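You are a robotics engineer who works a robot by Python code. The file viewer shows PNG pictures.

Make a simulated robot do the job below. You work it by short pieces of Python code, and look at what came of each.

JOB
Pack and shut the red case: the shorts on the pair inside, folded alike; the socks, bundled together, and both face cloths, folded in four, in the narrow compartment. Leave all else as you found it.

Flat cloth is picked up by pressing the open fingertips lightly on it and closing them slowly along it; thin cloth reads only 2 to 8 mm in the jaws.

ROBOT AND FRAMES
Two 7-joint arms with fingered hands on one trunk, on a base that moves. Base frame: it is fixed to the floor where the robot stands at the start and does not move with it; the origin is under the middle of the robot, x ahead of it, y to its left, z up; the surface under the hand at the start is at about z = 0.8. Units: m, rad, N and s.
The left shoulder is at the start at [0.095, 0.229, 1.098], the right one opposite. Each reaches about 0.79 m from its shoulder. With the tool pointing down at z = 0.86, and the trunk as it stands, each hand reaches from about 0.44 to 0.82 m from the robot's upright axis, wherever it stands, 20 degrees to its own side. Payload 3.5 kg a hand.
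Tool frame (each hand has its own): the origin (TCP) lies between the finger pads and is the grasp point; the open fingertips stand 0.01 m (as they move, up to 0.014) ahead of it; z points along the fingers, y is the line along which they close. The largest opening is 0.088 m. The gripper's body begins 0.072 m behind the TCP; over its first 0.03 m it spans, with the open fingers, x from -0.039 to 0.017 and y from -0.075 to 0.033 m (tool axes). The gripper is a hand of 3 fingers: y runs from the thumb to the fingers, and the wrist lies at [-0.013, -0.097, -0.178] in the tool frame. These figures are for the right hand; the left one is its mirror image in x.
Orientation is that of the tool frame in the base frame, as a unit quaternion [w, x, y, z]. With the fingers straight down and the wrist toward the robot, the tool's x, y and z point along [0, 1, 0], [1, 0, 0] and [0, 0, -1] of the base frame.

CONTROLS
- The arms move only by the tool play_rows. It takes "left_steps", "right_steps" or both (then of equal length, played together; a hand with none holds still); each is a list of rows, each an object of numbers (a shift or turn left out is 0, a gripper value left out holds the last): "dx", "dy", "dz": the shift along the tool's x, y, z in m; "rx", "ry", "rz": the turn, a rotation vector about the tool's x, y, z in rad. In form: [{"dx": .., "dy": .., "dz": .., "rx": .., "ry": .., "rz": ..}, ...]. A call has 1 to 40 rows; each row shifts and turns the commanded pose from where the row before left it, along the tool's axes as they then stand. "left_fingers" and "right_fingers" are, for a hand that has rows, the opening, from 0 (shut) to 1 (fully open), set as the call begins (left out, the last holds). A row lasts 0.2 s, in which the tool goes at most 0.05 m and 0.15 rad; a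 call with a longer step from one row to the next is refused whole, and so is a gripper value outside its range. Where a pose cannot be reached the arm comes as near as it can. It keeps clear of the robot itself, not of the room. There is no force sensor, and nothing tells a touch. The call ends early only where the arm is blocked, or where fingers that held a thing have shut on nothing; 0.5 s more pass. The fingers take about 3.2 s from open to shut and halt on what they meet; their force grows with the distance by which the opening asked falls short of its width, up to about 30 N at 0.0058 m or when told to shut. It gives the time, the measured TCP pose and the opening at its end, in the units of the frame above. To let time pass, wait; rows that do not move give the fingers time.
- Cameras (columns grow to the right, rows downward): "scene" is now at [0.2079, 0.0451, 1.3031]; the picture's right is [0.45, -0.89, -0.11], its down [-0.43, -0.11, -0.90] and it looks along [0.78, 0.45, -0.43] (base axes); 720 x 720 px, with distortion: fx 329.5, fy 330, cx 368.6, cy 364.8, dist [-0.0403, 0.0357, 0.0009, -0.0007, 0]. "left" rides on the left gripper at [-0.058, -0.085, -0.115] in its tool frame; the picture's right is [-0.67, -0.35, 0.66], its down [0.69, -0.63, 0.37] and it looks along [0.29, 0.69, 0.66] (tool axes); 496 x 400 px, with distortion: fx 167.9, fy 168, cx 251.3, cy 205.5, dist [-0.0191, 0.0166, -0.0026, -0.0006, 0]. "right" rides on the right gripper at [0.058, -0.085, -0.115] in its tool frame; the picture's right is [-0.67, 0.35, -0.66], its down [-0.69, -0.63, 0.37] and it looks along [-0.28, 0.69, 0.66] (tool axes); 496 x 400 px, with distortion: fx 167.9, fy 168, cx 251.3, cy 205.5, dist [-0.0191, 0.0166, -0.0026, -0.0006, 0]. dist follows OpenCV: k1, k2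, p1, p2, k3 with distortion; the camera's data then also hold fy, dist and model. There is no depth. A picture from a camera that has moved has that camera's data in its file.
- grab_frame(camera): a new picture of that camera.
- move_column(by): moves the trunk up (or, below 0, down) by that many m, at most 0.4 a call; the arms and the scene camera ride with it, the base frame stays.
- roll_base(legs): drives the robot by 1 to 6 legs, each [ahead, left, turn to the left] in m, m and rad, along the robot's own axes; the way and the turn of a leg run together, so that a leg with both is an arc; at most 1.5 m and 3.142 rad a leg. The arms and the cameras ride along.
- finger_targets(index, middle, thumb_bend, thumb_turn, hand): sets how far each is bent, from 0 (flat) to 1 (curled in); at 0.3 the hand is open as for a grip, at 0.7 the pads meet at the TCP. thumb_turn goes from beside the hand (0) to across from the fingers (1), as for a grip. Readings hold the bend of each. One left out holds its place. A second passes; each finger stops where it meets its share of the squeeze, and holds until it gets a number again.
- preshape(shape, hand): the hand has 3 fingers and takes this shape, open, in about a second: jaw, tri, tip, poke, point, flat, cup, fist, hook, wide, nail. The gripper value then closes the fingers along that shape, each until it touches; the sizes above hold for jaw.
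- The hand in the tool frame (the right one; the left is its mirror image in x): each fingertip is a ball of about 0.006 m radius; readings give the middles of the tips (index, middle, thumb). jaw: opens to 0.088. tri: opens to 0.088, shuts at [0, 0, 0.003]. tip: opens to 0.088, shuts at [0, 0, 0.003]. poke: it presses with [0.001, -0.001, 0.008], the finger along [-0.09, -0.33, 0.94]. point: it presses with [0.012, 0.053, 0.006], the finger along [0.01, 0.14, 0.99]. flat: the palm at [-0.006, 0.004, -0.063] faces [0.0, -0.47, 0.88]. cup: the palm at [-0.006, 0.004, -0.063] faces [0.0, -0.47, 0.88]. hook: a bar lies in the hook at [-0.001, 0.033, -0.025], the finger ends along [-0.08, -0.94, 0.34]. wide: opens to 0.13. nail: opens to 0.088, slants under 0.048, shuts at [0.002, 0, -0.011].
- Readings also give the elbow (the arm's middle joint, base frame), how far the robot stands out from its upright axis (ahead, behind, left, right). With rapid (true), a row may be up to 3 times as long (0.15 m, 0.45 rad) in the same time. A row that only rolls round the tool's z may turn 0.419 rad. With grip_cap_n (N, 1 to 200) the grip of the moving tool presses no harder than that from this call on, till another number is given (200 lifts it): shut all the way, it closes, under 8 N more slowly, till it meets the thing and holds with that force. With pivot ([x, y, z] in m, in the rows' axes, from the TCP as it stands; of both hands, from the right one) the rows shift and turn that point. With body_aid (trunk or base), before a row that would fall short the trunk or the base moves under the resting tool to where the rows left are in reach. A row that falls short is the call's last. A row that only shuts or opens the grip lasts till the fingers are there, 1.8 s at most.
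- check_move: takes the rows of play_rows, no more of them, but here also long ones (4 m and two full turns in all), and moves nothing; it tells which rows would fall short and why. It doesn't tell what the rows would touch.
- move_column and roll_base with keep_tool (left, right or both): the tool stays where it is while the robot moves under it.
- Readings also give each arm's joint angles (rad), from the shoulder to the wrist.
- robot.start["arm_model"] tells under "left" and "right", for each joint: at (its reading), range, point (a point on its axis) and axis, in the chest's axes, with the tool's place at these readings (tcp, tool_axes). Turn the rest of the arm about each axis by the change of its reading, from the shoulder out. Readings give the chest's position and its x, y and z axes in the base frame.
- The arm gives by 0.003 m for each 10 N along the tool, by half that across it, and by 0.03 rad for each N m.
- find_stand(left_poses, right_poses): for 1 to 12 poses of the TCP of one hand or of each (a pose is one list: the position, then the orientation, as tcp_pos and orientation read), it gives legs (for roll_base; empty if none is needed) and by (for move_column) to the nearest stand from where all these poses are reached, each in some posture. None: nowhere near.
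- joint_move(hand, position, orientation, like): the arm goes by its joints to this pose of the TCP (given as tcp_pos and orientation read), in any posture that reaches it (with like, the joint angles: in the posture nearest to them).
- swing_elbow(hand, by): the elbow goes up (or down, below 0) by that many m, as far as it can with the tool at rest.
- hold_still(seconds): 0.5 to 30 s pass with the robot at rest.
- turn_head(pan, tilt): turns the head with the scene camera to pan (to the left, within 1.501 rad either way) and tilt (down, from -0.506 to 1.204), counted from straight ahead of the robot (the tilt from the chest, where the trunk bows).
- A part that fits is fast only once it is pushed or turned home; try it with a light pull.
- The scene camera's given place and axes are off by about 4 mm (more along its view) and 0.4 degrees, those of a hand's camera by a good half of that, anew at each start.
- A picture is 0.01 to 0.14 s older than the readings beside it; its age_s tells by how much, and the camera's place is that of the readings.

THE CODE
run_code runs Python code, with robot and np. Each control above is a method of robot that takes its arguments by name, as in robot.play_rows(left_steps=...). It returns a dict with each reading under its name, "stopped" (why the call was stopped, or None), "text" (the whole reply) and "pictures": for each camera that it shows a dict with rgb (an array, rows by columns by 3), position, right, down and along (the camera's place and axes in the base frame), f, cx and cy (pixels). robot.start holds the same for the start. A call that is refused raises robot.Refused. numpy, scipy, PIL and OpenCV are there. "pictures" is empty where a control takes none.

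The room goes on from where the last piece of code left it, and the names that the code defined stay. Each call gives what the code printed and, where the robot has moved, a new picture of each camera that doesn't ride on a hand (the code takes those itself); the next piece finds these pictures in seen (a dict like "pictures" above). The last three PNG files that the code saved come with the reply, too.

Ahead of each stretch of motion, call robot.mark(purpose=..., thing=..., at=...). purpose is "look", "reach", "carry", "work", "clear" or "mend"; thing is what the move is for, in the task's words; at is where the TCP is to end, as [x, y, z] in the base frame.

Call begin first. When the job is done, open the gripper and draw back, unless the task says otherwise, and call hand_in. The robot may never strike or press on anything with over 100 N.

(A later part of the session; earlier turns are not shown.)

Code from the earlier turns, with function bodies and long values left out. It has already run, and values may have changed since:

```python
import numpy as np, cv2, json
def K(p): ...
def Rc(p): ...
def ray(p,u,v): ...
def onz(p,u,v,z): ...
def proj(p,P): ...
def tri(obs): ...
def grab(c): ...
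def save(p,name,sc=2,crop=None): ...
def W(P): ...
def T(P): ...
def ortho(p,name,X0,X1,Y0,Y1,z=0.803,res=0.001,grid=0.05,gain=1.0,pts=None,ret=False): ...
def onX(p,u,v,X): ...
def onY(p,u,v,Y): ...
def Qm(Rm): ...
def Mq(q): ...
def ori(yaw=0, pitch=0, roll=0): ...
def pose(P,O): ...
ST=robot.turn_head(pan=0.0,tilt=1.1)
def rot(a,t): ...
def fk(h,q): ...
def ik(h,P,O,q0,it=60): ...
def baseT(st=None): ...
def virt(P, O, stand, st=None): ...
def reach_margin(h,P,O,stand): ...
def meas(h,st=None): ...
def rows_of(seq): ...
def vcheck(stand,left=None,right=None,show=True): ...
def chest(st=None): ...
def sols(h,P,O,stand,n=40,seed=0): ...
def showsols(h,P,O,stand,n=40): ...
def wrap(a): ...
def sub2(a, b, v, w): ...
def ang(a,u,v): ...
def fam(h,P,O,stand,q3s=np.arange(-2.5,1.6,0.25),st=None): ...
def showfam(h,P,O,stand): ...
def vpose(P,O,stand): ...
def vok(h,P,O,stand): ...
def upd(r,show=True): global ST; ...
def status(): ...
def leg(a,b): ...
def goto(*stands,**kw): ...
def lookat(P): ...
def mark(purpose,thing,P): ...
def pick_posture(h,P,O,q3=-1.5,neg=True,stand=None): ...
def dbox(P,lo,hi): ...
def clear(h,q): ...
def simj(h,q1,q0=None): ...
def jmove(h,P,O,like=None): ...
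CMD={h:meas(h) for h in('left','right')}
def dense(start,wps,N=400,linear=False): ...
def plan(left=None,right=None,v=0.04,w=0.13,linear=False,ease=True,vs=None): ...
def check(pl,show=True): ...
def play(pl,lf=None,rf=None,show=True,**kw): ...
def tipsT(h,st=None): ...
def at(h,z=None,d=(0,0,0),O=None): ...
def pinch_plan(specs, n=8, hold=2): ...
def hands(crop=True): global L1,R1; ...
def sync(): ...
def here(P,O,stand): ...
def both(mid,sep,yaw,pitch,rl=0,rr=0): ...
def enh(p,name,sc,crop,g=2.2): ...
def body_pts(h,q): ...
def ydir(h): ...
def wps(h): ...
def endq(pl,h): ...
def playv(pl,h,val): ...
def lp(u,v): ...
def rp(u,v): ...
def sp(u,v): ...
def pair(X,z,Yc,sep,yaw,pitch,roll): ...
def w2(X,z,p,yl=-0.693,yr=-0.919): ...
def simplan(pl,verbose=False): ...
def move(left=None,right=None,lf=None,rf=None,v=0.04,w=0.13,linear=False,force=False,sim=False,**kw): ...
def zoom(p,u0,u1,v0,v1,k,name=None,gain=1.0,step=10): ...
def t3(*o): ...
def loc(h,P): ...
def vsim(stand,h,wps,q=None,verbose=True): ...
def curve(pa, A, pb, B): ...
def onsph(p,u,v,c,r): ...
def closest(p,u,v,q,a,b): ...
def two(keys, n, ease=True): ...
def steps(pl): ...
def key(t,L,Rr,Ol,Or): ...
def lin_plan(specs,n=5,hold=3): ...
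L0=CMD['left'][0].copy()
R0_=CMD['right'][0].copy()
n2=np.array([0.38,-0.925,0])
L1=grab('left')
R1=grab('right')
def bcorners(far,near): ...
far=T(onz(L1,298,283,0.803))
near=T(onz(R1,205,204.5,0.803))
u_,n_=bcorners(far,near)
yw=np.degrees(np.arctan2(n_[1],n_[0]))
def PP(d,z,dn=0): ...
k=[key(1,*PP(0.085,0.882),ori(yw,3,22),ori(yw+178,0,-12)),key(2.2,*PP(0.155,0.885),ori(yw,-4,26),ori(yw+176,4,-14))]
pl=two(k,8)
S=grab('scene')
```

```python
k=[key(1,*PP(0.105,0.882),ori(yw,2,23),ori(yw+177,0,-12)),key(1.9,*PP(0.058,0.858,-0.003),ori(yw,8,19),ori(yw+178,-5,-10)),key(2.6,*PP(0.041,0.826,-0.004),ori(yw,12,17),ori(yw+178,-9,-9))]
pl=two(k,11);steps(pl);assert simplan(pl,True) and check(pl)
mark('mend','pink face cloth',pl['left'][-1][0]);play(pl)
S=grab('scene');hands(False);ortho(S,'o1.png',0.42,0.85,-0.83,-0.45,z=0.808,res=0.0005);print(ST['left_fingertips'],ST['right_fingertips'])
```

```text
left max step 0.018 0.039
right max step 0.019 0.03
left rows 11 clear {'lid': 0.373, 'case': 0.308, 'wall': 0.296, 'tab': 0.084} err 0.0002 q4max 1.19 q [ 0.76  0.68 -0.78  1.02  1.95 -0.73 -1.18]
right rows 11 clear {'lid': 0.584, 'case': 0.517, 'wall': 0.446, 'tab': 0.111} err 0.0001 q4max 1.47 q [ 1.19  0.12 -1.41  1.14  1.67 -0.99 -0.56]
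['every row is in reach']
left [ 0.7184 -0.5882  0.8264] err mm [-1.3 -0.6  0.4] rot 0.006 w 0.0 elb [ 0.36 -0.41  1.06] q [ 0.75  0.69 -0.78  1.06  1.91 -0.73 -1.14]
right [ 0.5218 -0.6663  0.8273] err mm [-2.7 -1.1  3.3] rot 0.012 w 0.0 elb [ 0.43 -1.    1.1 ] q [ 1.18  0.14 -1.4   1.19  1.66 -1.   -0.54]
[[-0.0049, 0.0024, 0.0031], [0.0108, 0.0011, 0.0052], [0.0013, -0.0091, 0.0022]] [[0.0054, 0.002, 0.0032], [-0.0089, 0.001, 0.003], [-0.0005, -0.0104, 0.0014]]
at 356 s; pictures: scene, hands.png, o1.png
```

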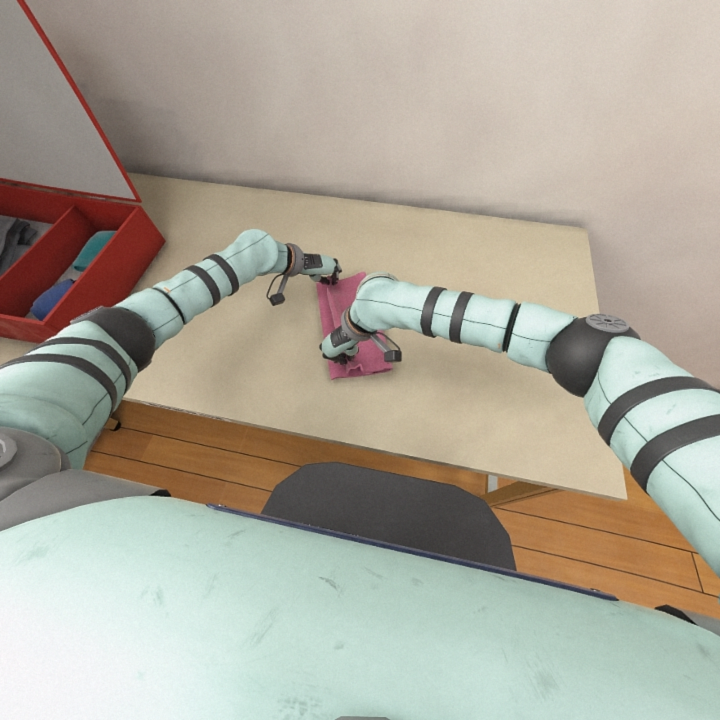

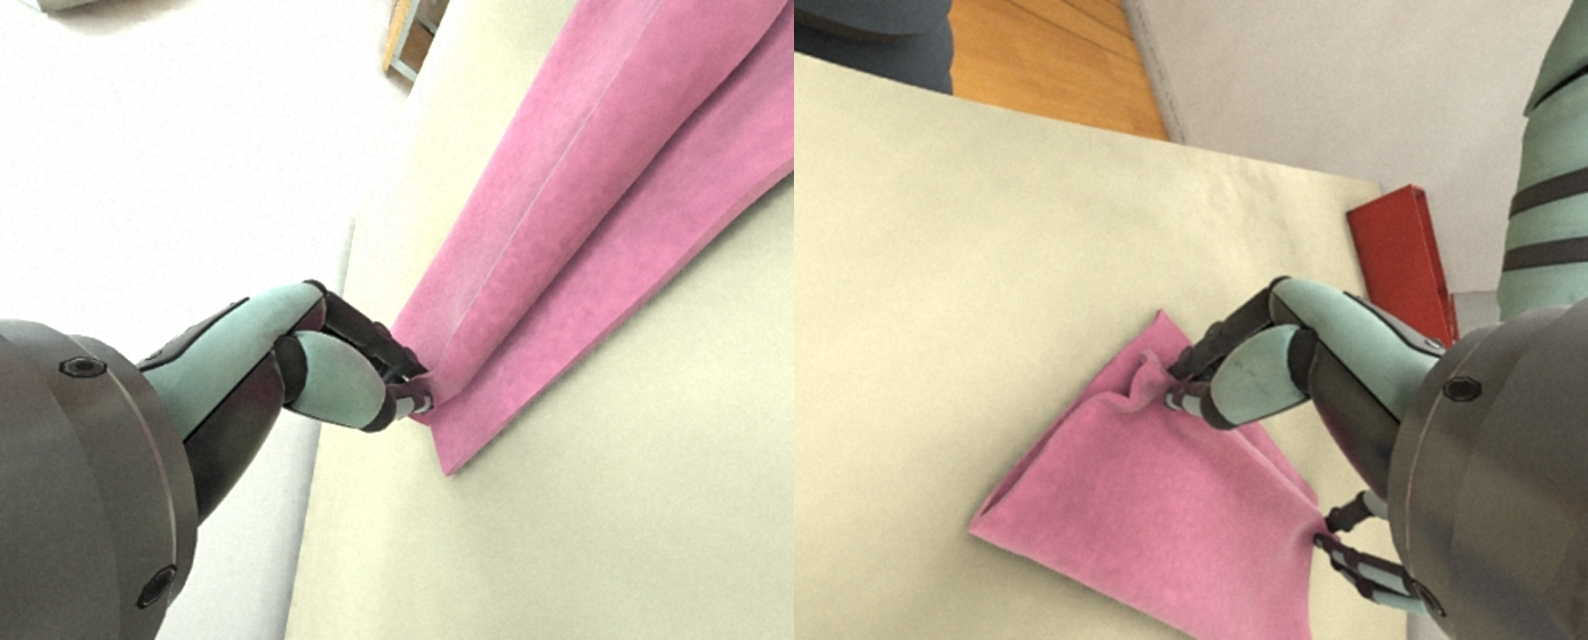

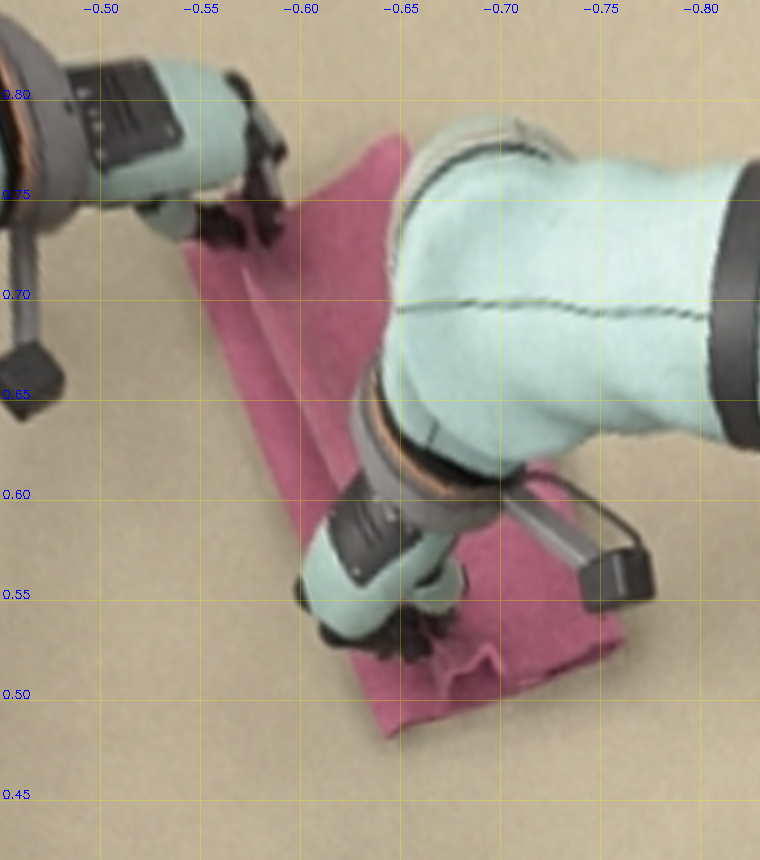

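```python
a,b=PP(0.040,0.834,-0.004)
pl=lin_plan({'left':(a,ori(yw,-3,17)),'right':(b,ori(yw+178,5,-9))},n=2,hold=0);assert simplan(pl,True);play(pl,show=False)
mark('clear','pink face cloth',a)
a2,b2=PP(0.035,0.832,-0.004)
pl=lin_plan({'left':(a2,CMD['left'][1]),'right':(b2,CMD['right'][1])},n=5,hold=1);play(pl,lf=0.04,rf=0.036)
S=grab('scene');hands(False);ortho(S,'o1.png',0.42,0.85,-0.83,-0.45,z=0.808,res=0.0005);print(ST['left_fingertips'],ST['right_fingertips'])
```

```text
left rows 2 clear {'lid': 0.388, 'case': 0.314, 'wall': 0.326, 'tab': 0.099} err 0.0002 q4max 1.08 q [ 0.92  0.72 -1.01  1.08  1.67 -0.8  -0.75]
right rows 2 clear {'lid': 0.59, 'case': 0.526, 'wall': 0.471, 'tab': 0.103} err 0.0001 q4max 1.18 q [ 1.05  0.19 -1.26  1.18  1.8  -0.92 -0.83]
left [ 0.7164 -0.5824  0.8324] err mm [-1.  -0.3  0.4] rot 0.004 w 0.0403 elb [ 0.39 -0.41  1.1 ] q [ 0.92  0.75 -1.03  1.12  1.67 -0.79 -0.73]
right [ 0.5204 -0.6608  0.8329] err mm [-1.8 -1.2  2.9] rot 0.004 w 0.0364 elb [ 0.42 -1.02  1.07] q [ 1.05  0.2  -1.26  1.21  1.78 -0.92 -0.8 ]
[[-0.0048, 0.0261, 0.0025], [0.0086, 0.0256, 0.0033], [-0.0003, -0.0262, 0.003]] [[0.0047, 0.024, 0.0035], [-0.009, 0.0247, 0.0028], [0.0, -0.025, 0.0032]]
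at 358 s; pictures: scene, hands.png, o1.png
```

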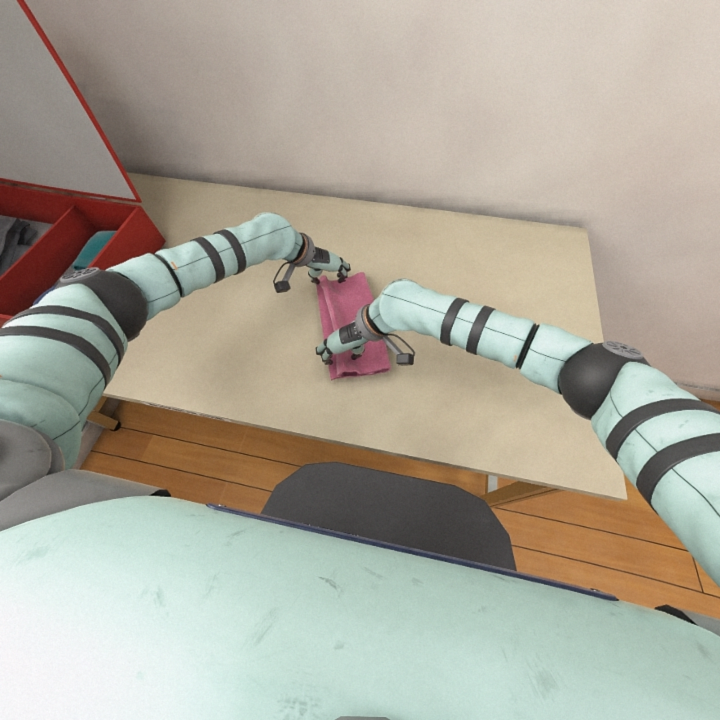

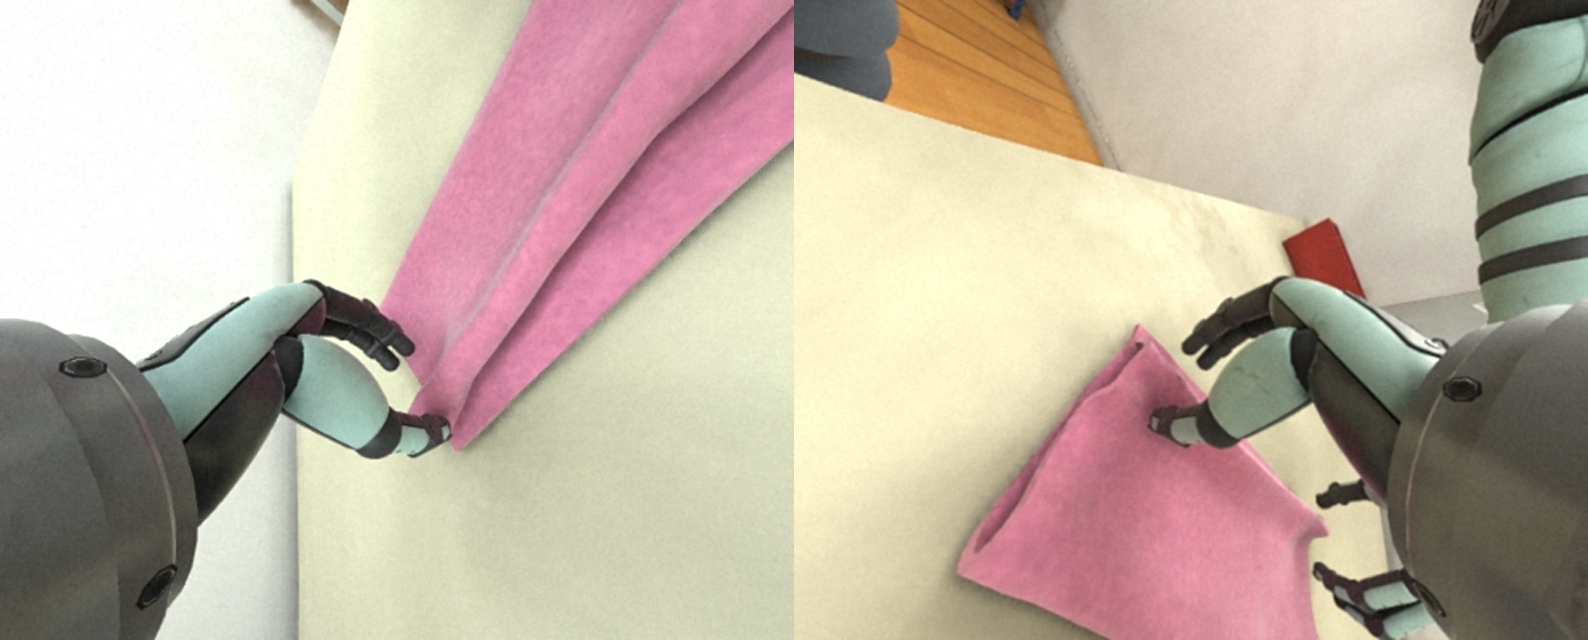

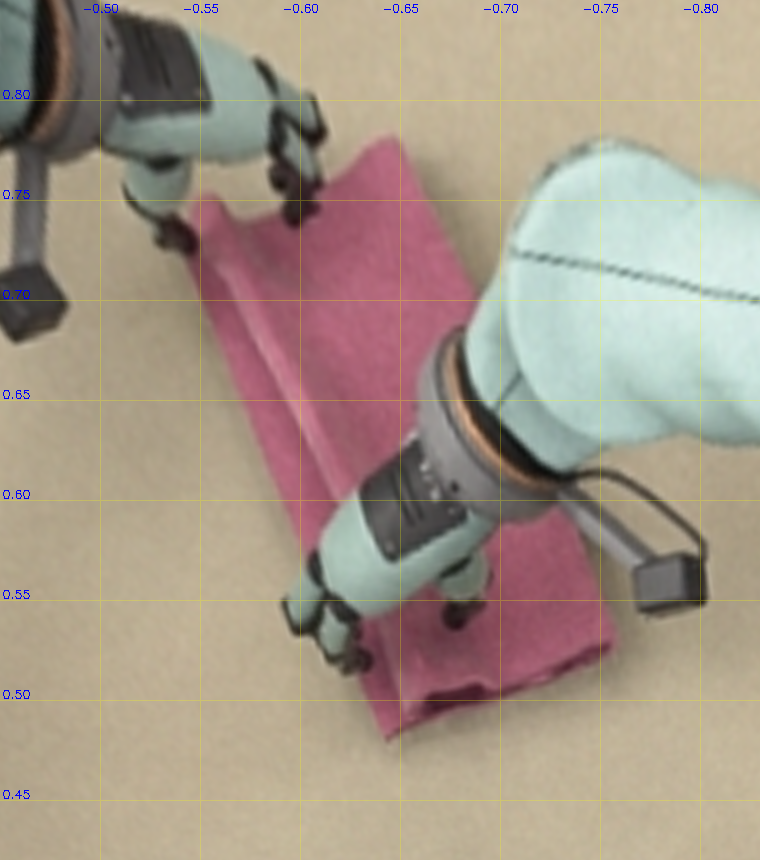

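```python
zoom(L1,235,496,20,300,4,'a.png',1.15);zoom(R1,95,350,190,400,5,'b.png',1.15);zoom(S,305,400,260,390,8,'c.png',1.3);None
```

```text
at 358 s; pictures: a.png, b.png, c.png
```

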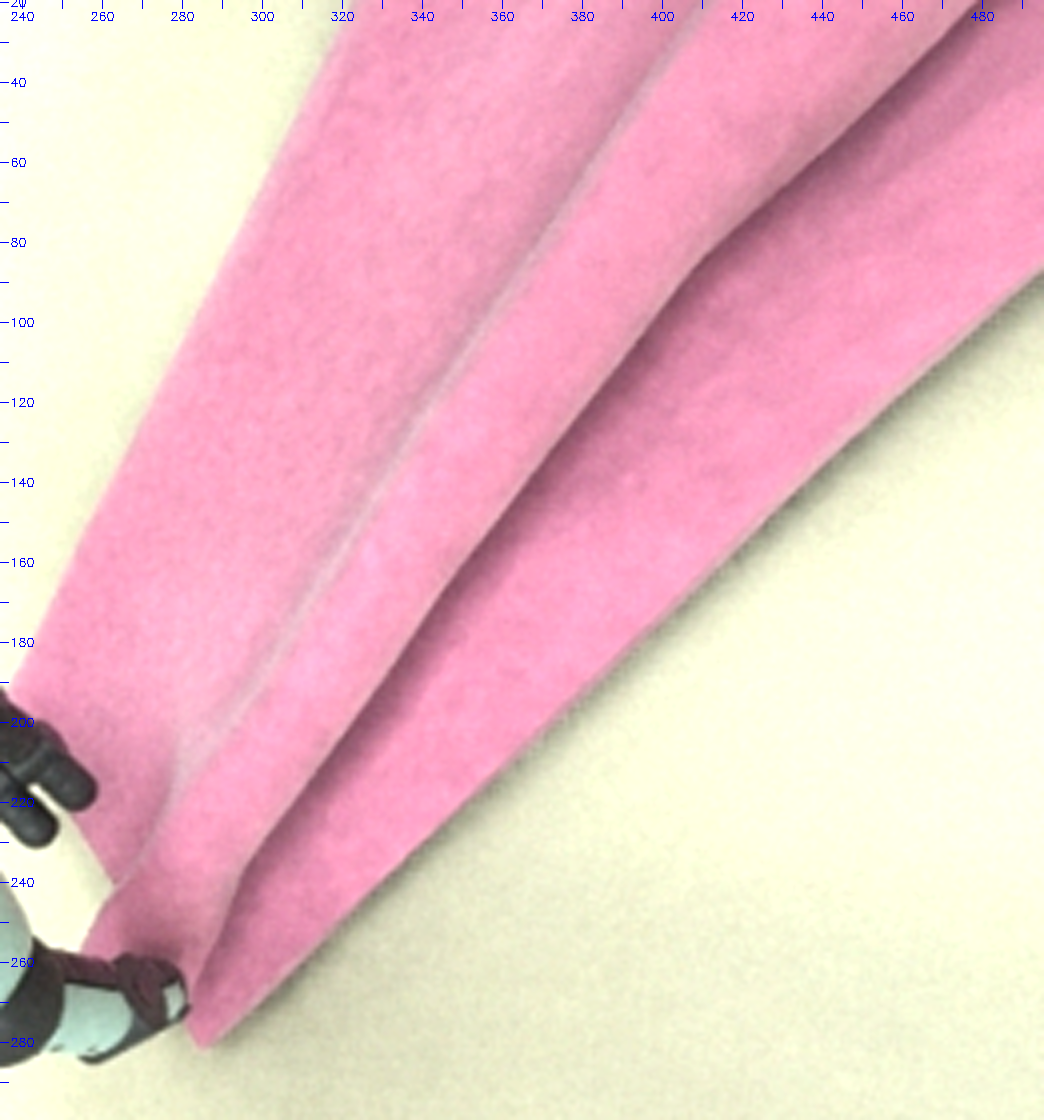

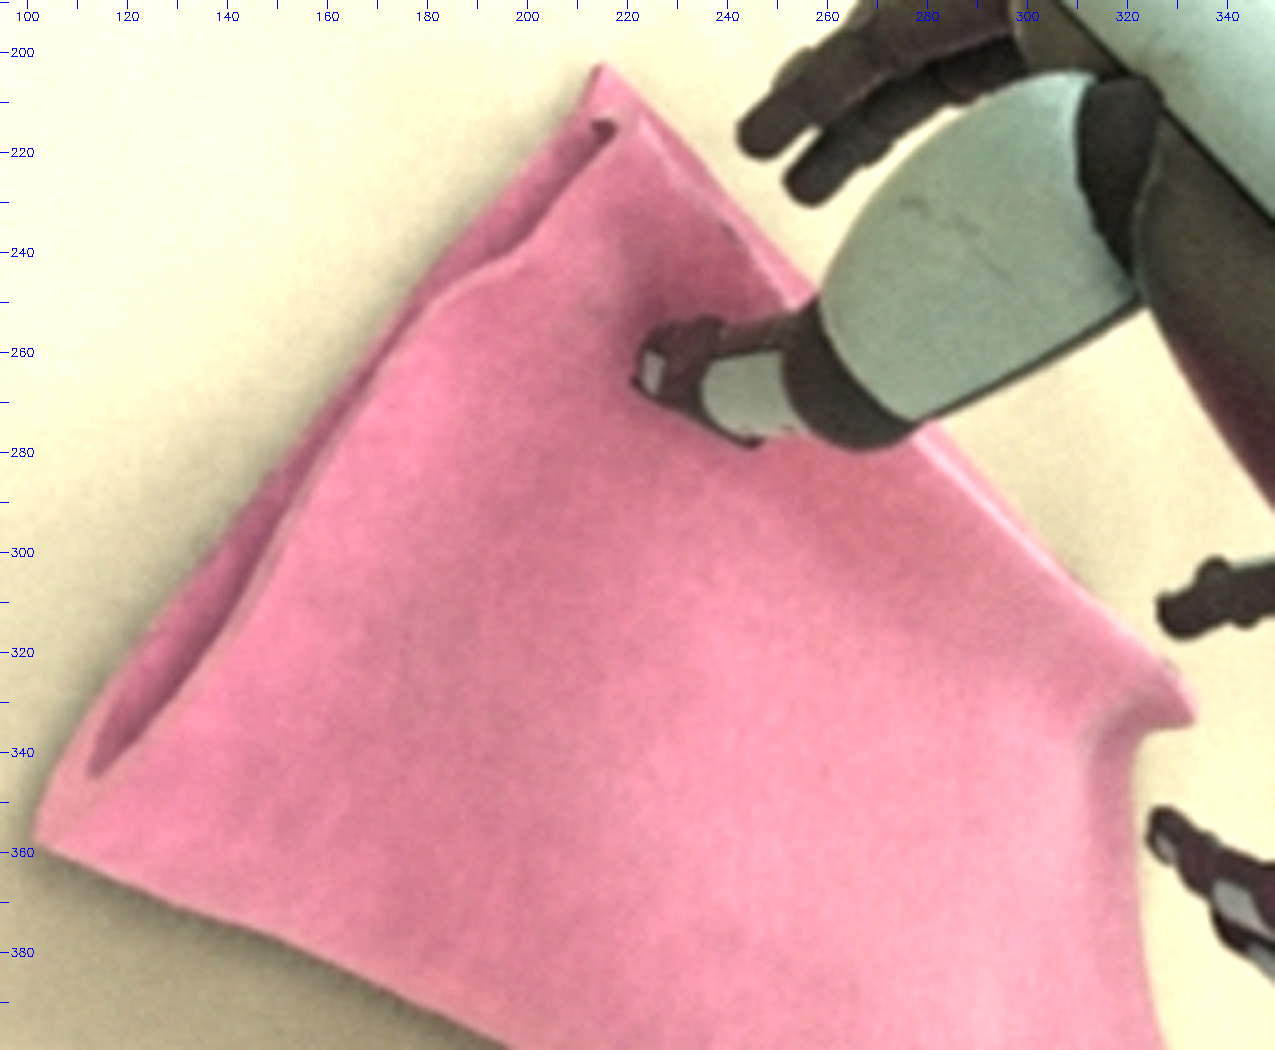

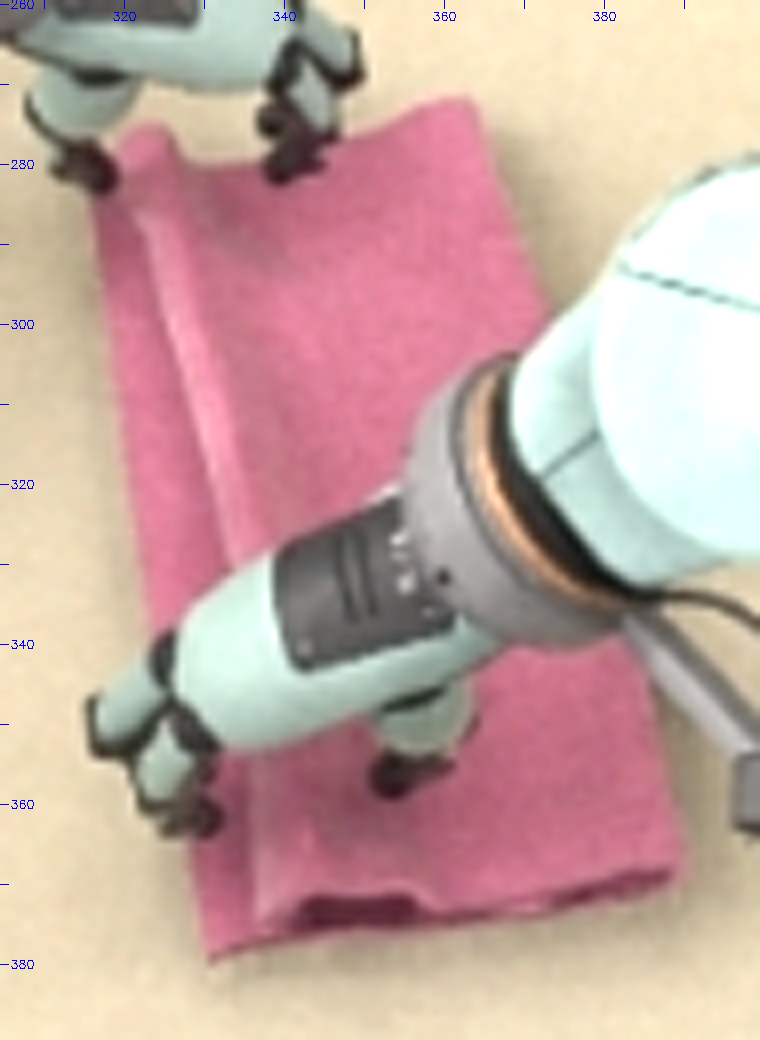

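```python
yu=np.degrees(np.arctan2(u_[1],u_[0]));Fm=far+0.064*n_;Nm=near+0.064*n_;print(yu,Fm,Nm)
def Q(s,z):
    p=Nm+s*u_+[0.002,0.001,0];p[2]=z;return p
Ltot=0.263
wl=[(at('left',0.87,(-0.003,0.005,0))),(Q(Ltot-0.03,0.885),ori(-20,-3,5)),(Q(Ltot-0.018,0.845),ori(yu,-5,0)),(Q(Ltot-0.018,0.8075),ori(yu,-5,0)),(Q(0.17,0.885),ori(yu,0,0)),(Q(0.11,0.885),ori(yu,8,0)),(Q(0.045,0.836),ori(yu,18,0)),(Q(-0.05,0.835),ori(yu,-8,0))]
pl=plan(wl,None,v=0.05,w=0.15);print(len(pl['left']),simplan(pl,True),check(pl))
```

```text
22.74445952841275 [ 0.7487 -0.6006  0.803 ] [ 0.508  -0.7015  0.803 ]
left rows 22 clear {'lid': 0.399, 'case': 0.318, 'wall': 0.293, 'tab': 0.094} err 0.0002 q4max 2.04 q [ 0.55  0.47 -1.08  2.04  0.99 -2.31  2.48]
['left hand would fall short: row 16, 17, 18, 19 (row 16: the arm would meet the other arm; short by 0.031 m and 0.052 rad; another posture of the arm reaches the last pose; with body_aid the robot looks for a place from which the rows are in reach)']
23 True False
at 358 s; pictures: scene
```

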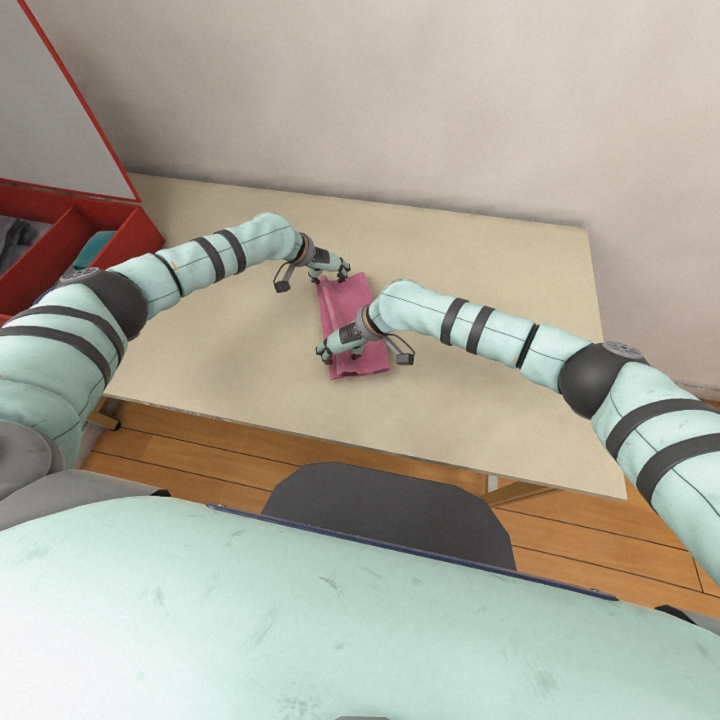

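```python
wr=[(at('right',0.875,(0,0.002,0))),([0.53,-0.80,0.925],ori(90,6,-10)),([0.52,-0.99,0.955],ori(65,10,-12))]
Og=ori(yu,-5,0);G=Q(Ltot-0.0175,0.8075)
wl=[(at('left',0.868,(-0.002,0.004,0))),(Q(Ltot-0.025,0.885),ori(-22,-4,8)),(G+[0,0,0.045],ori(yu-6,-5,1)),(G+[0,0,0.018],Og)]
pl=plan(wl,wr,v=0.04,w=0.135);print(len(pl['left']),simplan(pl,True),check(pl))
sv=dict(CMD)
for h in pl: CMD[h]=pl[h][-1]
pl2=plan([(G,Og),(Q(0.17,0.885),ori(yu,0,-3)),(Q(0.11,0.885),ori(yu,6,-6)),(Q(0.042,0.838),ori(yu,14,-8)),(Q(-0.035,0.835),ori(yu,-8,-12))],[CMD['right']],v=0.04,w=0.14)
CMD.update(sv)
tot={h:pl[h]+pl2[h][1:] for h in pl};print(len(tot['left']),simplan(tot,True),check(tot))
```

```text
left rows 17 clear {'lid': 0.4, 'case': 0.319, 'wall': 0.291, 'tab': 0.109} err 0.0002 q4max 1.28 q [ 1.02  0.51 -1.09  1.    0.95 -1.27  1.6 ]
right rows 17 clear {'lid': 0.593, 'case': 0.526, 'wall': 0.472, 'tab': 0.12} err 0.0002 q4max 2.23 q [ 0.7   1.38 -1.01  2.23  1.2  -0.57  0.11]
['every row is in reach']
18 True True
left rows 28 clear {'lid': 0.4, 'case': 0.309, 'wall': 0.291, 'tab': 0.094} err 0.0002 q4max 2.1 q [ 0.57  0.63 -1.13  2.1   0.81 -1.92  2.45]
right rows 28 clear {'lid': 0.593, 'case': 0.526, 'wall': 0.472, 'tab': 0.12} err 0.0002 q4max 2.23 q [ 0.7   1.38 -1.01  2.23  1.2  -0.57  0.11]
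['every row is in reach']
29 True True
at 358 s; pictures: scene
```

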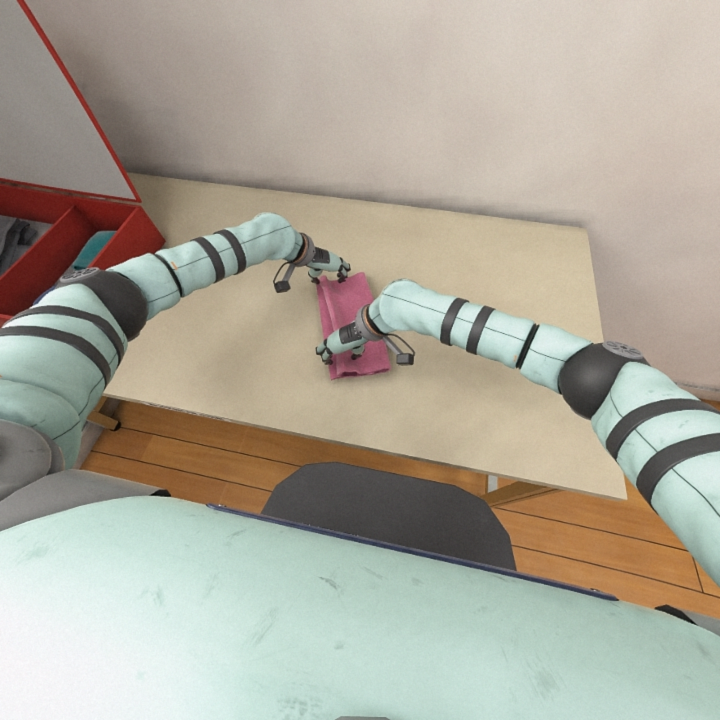

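```python
mark('reach','pink face cloth',G)
play(pl,lf=0.04)
S=grab('scene');hands(False);ortho(L1,'o2.png',0.45,0.85,-0.80,-0.48,z=0.805,res=0.0005,pts=list(tipsT('left')));ortho(S,'o1.png',0.45,0.85,-0.80,-0.48,z=0.806,res=0.0005);print(tipsT('left'))
```

```text
left [ 0.7344 -0.606   0.8262] err mm [-2.  -0.4  0.7] rot 0.006 w 0.0403 elb [ 0.42 -0.48  1.09] q [ 1.01  0.52 -1.06  1.04  0.95 -1.3   1.61]
right [ 0.5186 -0.9909  0.9571] err mm [-1.4 -0.9  2.1] rot 0.009 w 0.0364 elb [ 0.28 -1.32  1.2 ] q [ 0.72  1.4  -1.03  2.24  1.21 -0.55  0.1 ]
[[ 0.76   -0.6003  0.8213]
 [ 0.7543 -0.5882  0.8206]
 [ 0.7103 -0.6165  0.8256]]
at 363 s; pictures: scene, hands.png, o2.png, o1.png
```

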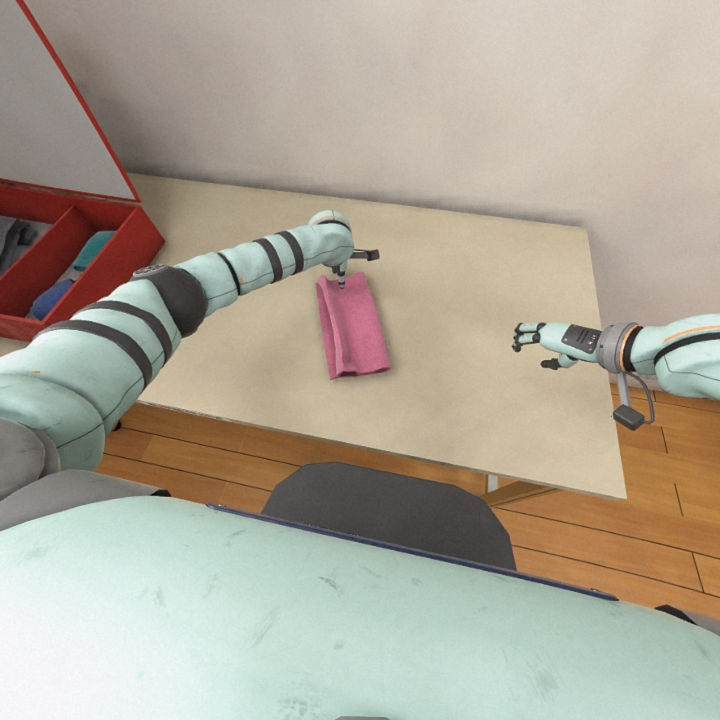

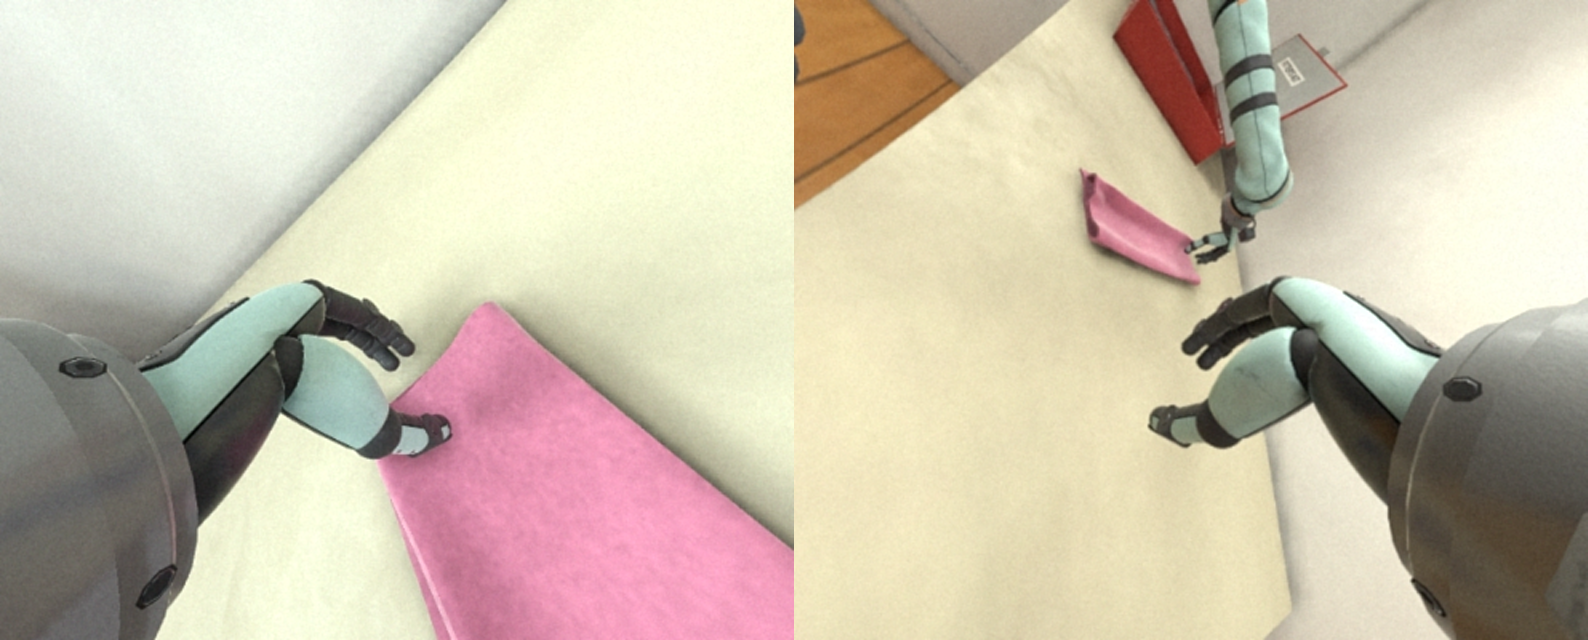

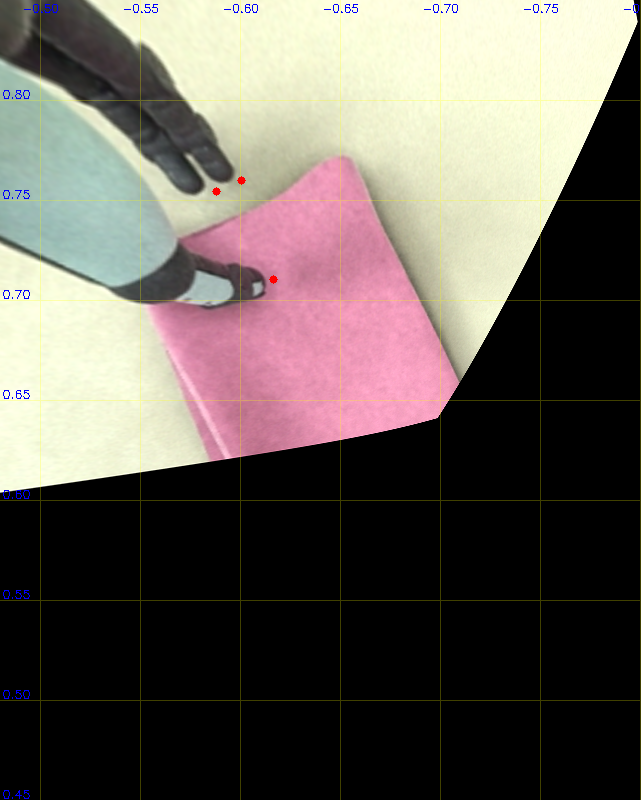

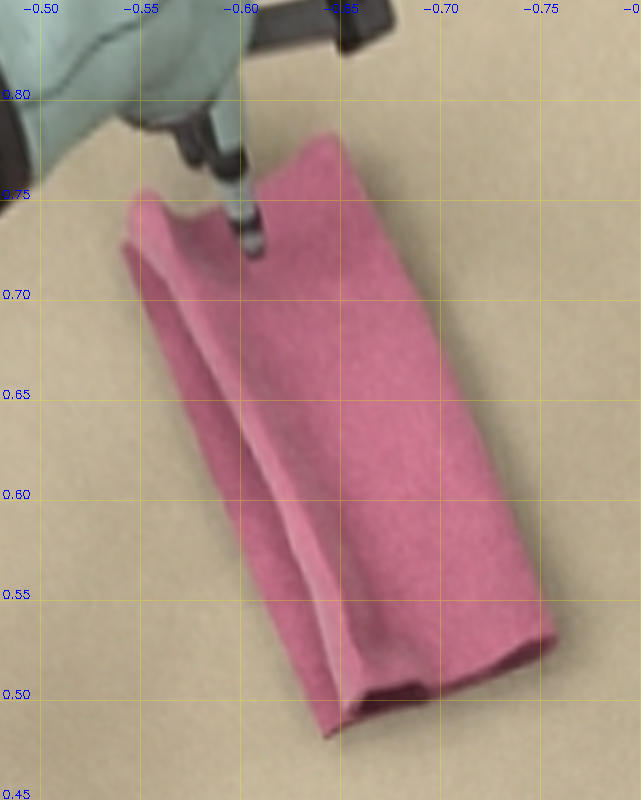

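```python
G=G-0.005*u_+0.003*n_;G[2]=0.8078
move([(G+[0,0,0.005],Og),(G,Og)],None,v=0.012)
print(tipsT('left'),ST['left_fingertips'])
p0=CMD['left'][0].copy();seq=[CMD['left']]
for a,pt in zip([0.1,0.27,0.44,0.61,0.78,0.92,1,1,1,1],[-5,-5.5,-6,-6.5,-7,-7,-7,-7,-7,-7]):
    seq.append((np.r_[p0[:2]-0.017*a*u_[:2],p0[2]+0.001*a],ori(yu,pt,0)))
play({'left':seq},lf=0.0);print(ST['left_fingertips'])
hands(False);zoom(R1,220,300,130,200,12,'b.png',1.1);None
```

```text
left [ 0.731  -0.6112  0.8107] err mm [-2.  -0.9  2.9] rot 0.004 w 0.0403 elb [ 0.42 -0.49  1.09] q [ 1.    0.49 -1.08  1.    0.91 -1.26  1.61]
[[ 0.7566 -0.6056  0.8059]
 [ 0.7508 -0.5935  0.8052]
 [ 0.7064 -0.6218  0.8109]] [[-0.0048, 0.0261, 0.0025], [0.0086, 0.0256, 0.0033], [-0.0002, -0.0266, 0.0022]]
left [ 0.7154 -0.6177  0.8116] err mm [-1.9 -0.8  2.8] rot 0.007 w 0.0002 elb [ 0.41 -0.48  1.08] q [ 0.97  0.51 -1.06  1.07  0.95 -1.33  1.64]
[[-0.0048, 0.0032, 0.0038], [0.0114, -0.0007, 0.0035], [0.0007, -0.0137, 0.0029]]
at 366 s; pictures: scene, hands.png, b.png
```

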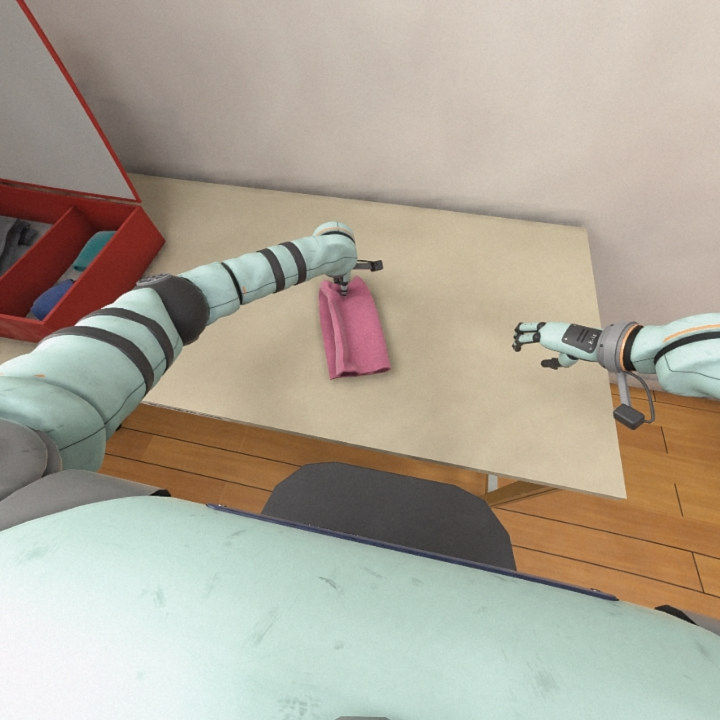

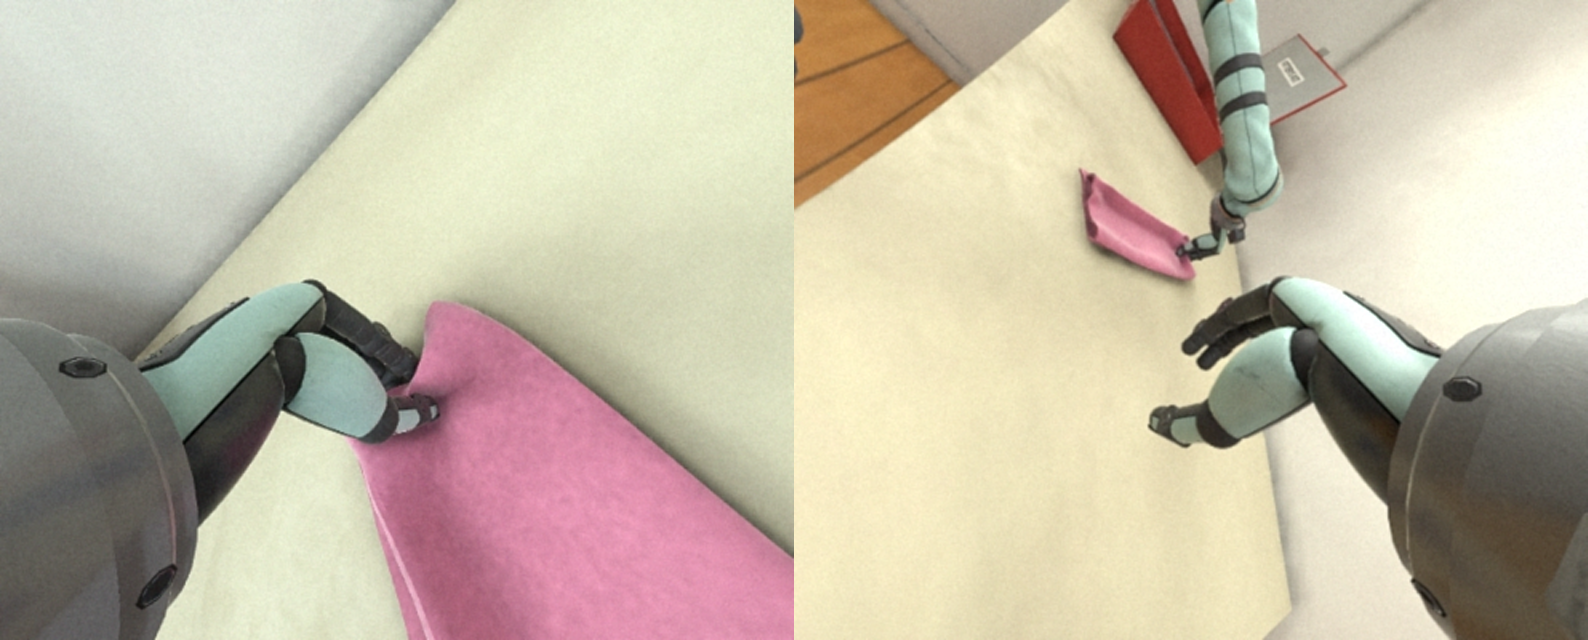

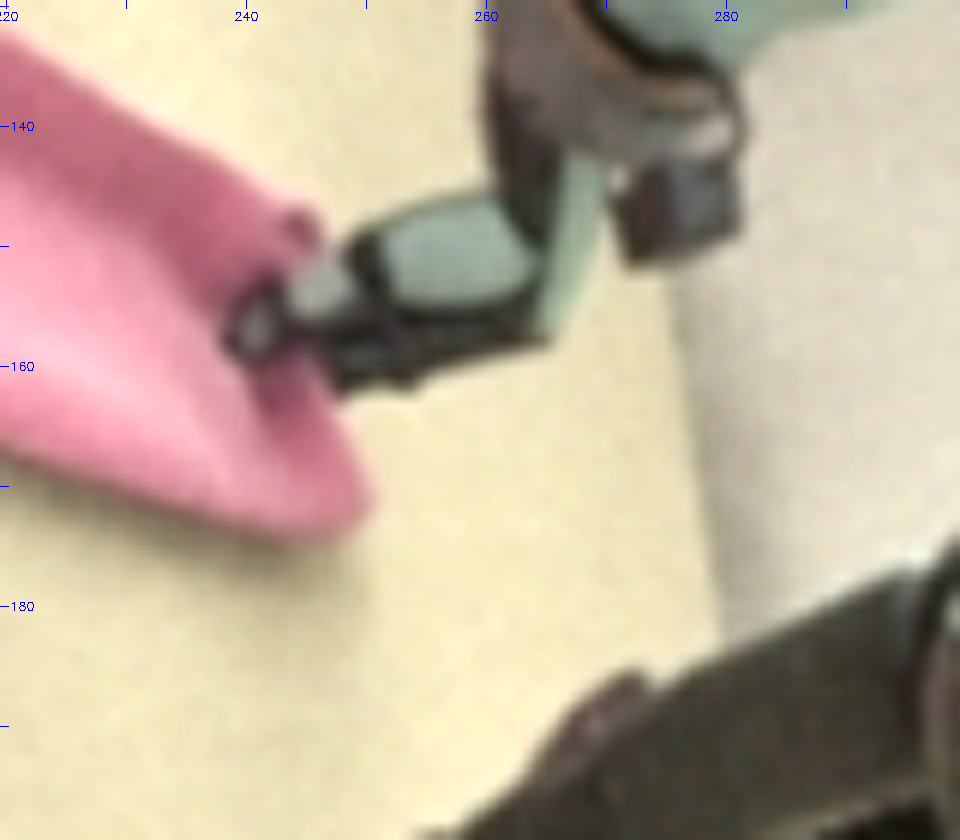

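```python
mark('work','pink face cloth',Q(0.045,0.838))
def Q2(s,z): return Q(s,z)+0.003*n_
move([(Q2(0.217,0.835),ori(yu,-7,0)),(Q2(0.185,0.873),ori(yu,-4,-1)),(Q2(0.13,0.888),ori(yu,3,-3))],None,v=0.018,w=0.08)
print(ST['left_fingertips'])
S=grab('scene');hands(False);zoom(R1,165,290,95,195,9,'b.png',1.1);ortho(S,'o1.png',0.45,0.85,-0.80,-0.48,z=0.806,res=0.0005)
```

```text
left [ 0.6295 -0.654   0.8894] err mm [-1.6 -1.   1.4] rot 0.007 w 0.0 elb [ 0.39 -0.42  1.08] q [ 0.88  0.7  -1.08  1.79  0.92 -1.82  2.18]
[[-0.0052, 0.0041, 0.0036], [0.0094, 0.0001, 0.0026], [-0.0003, -0.0122, 0.0024]]
at 368 s; pictures: scene, hands.png, b.png, o1.png
```

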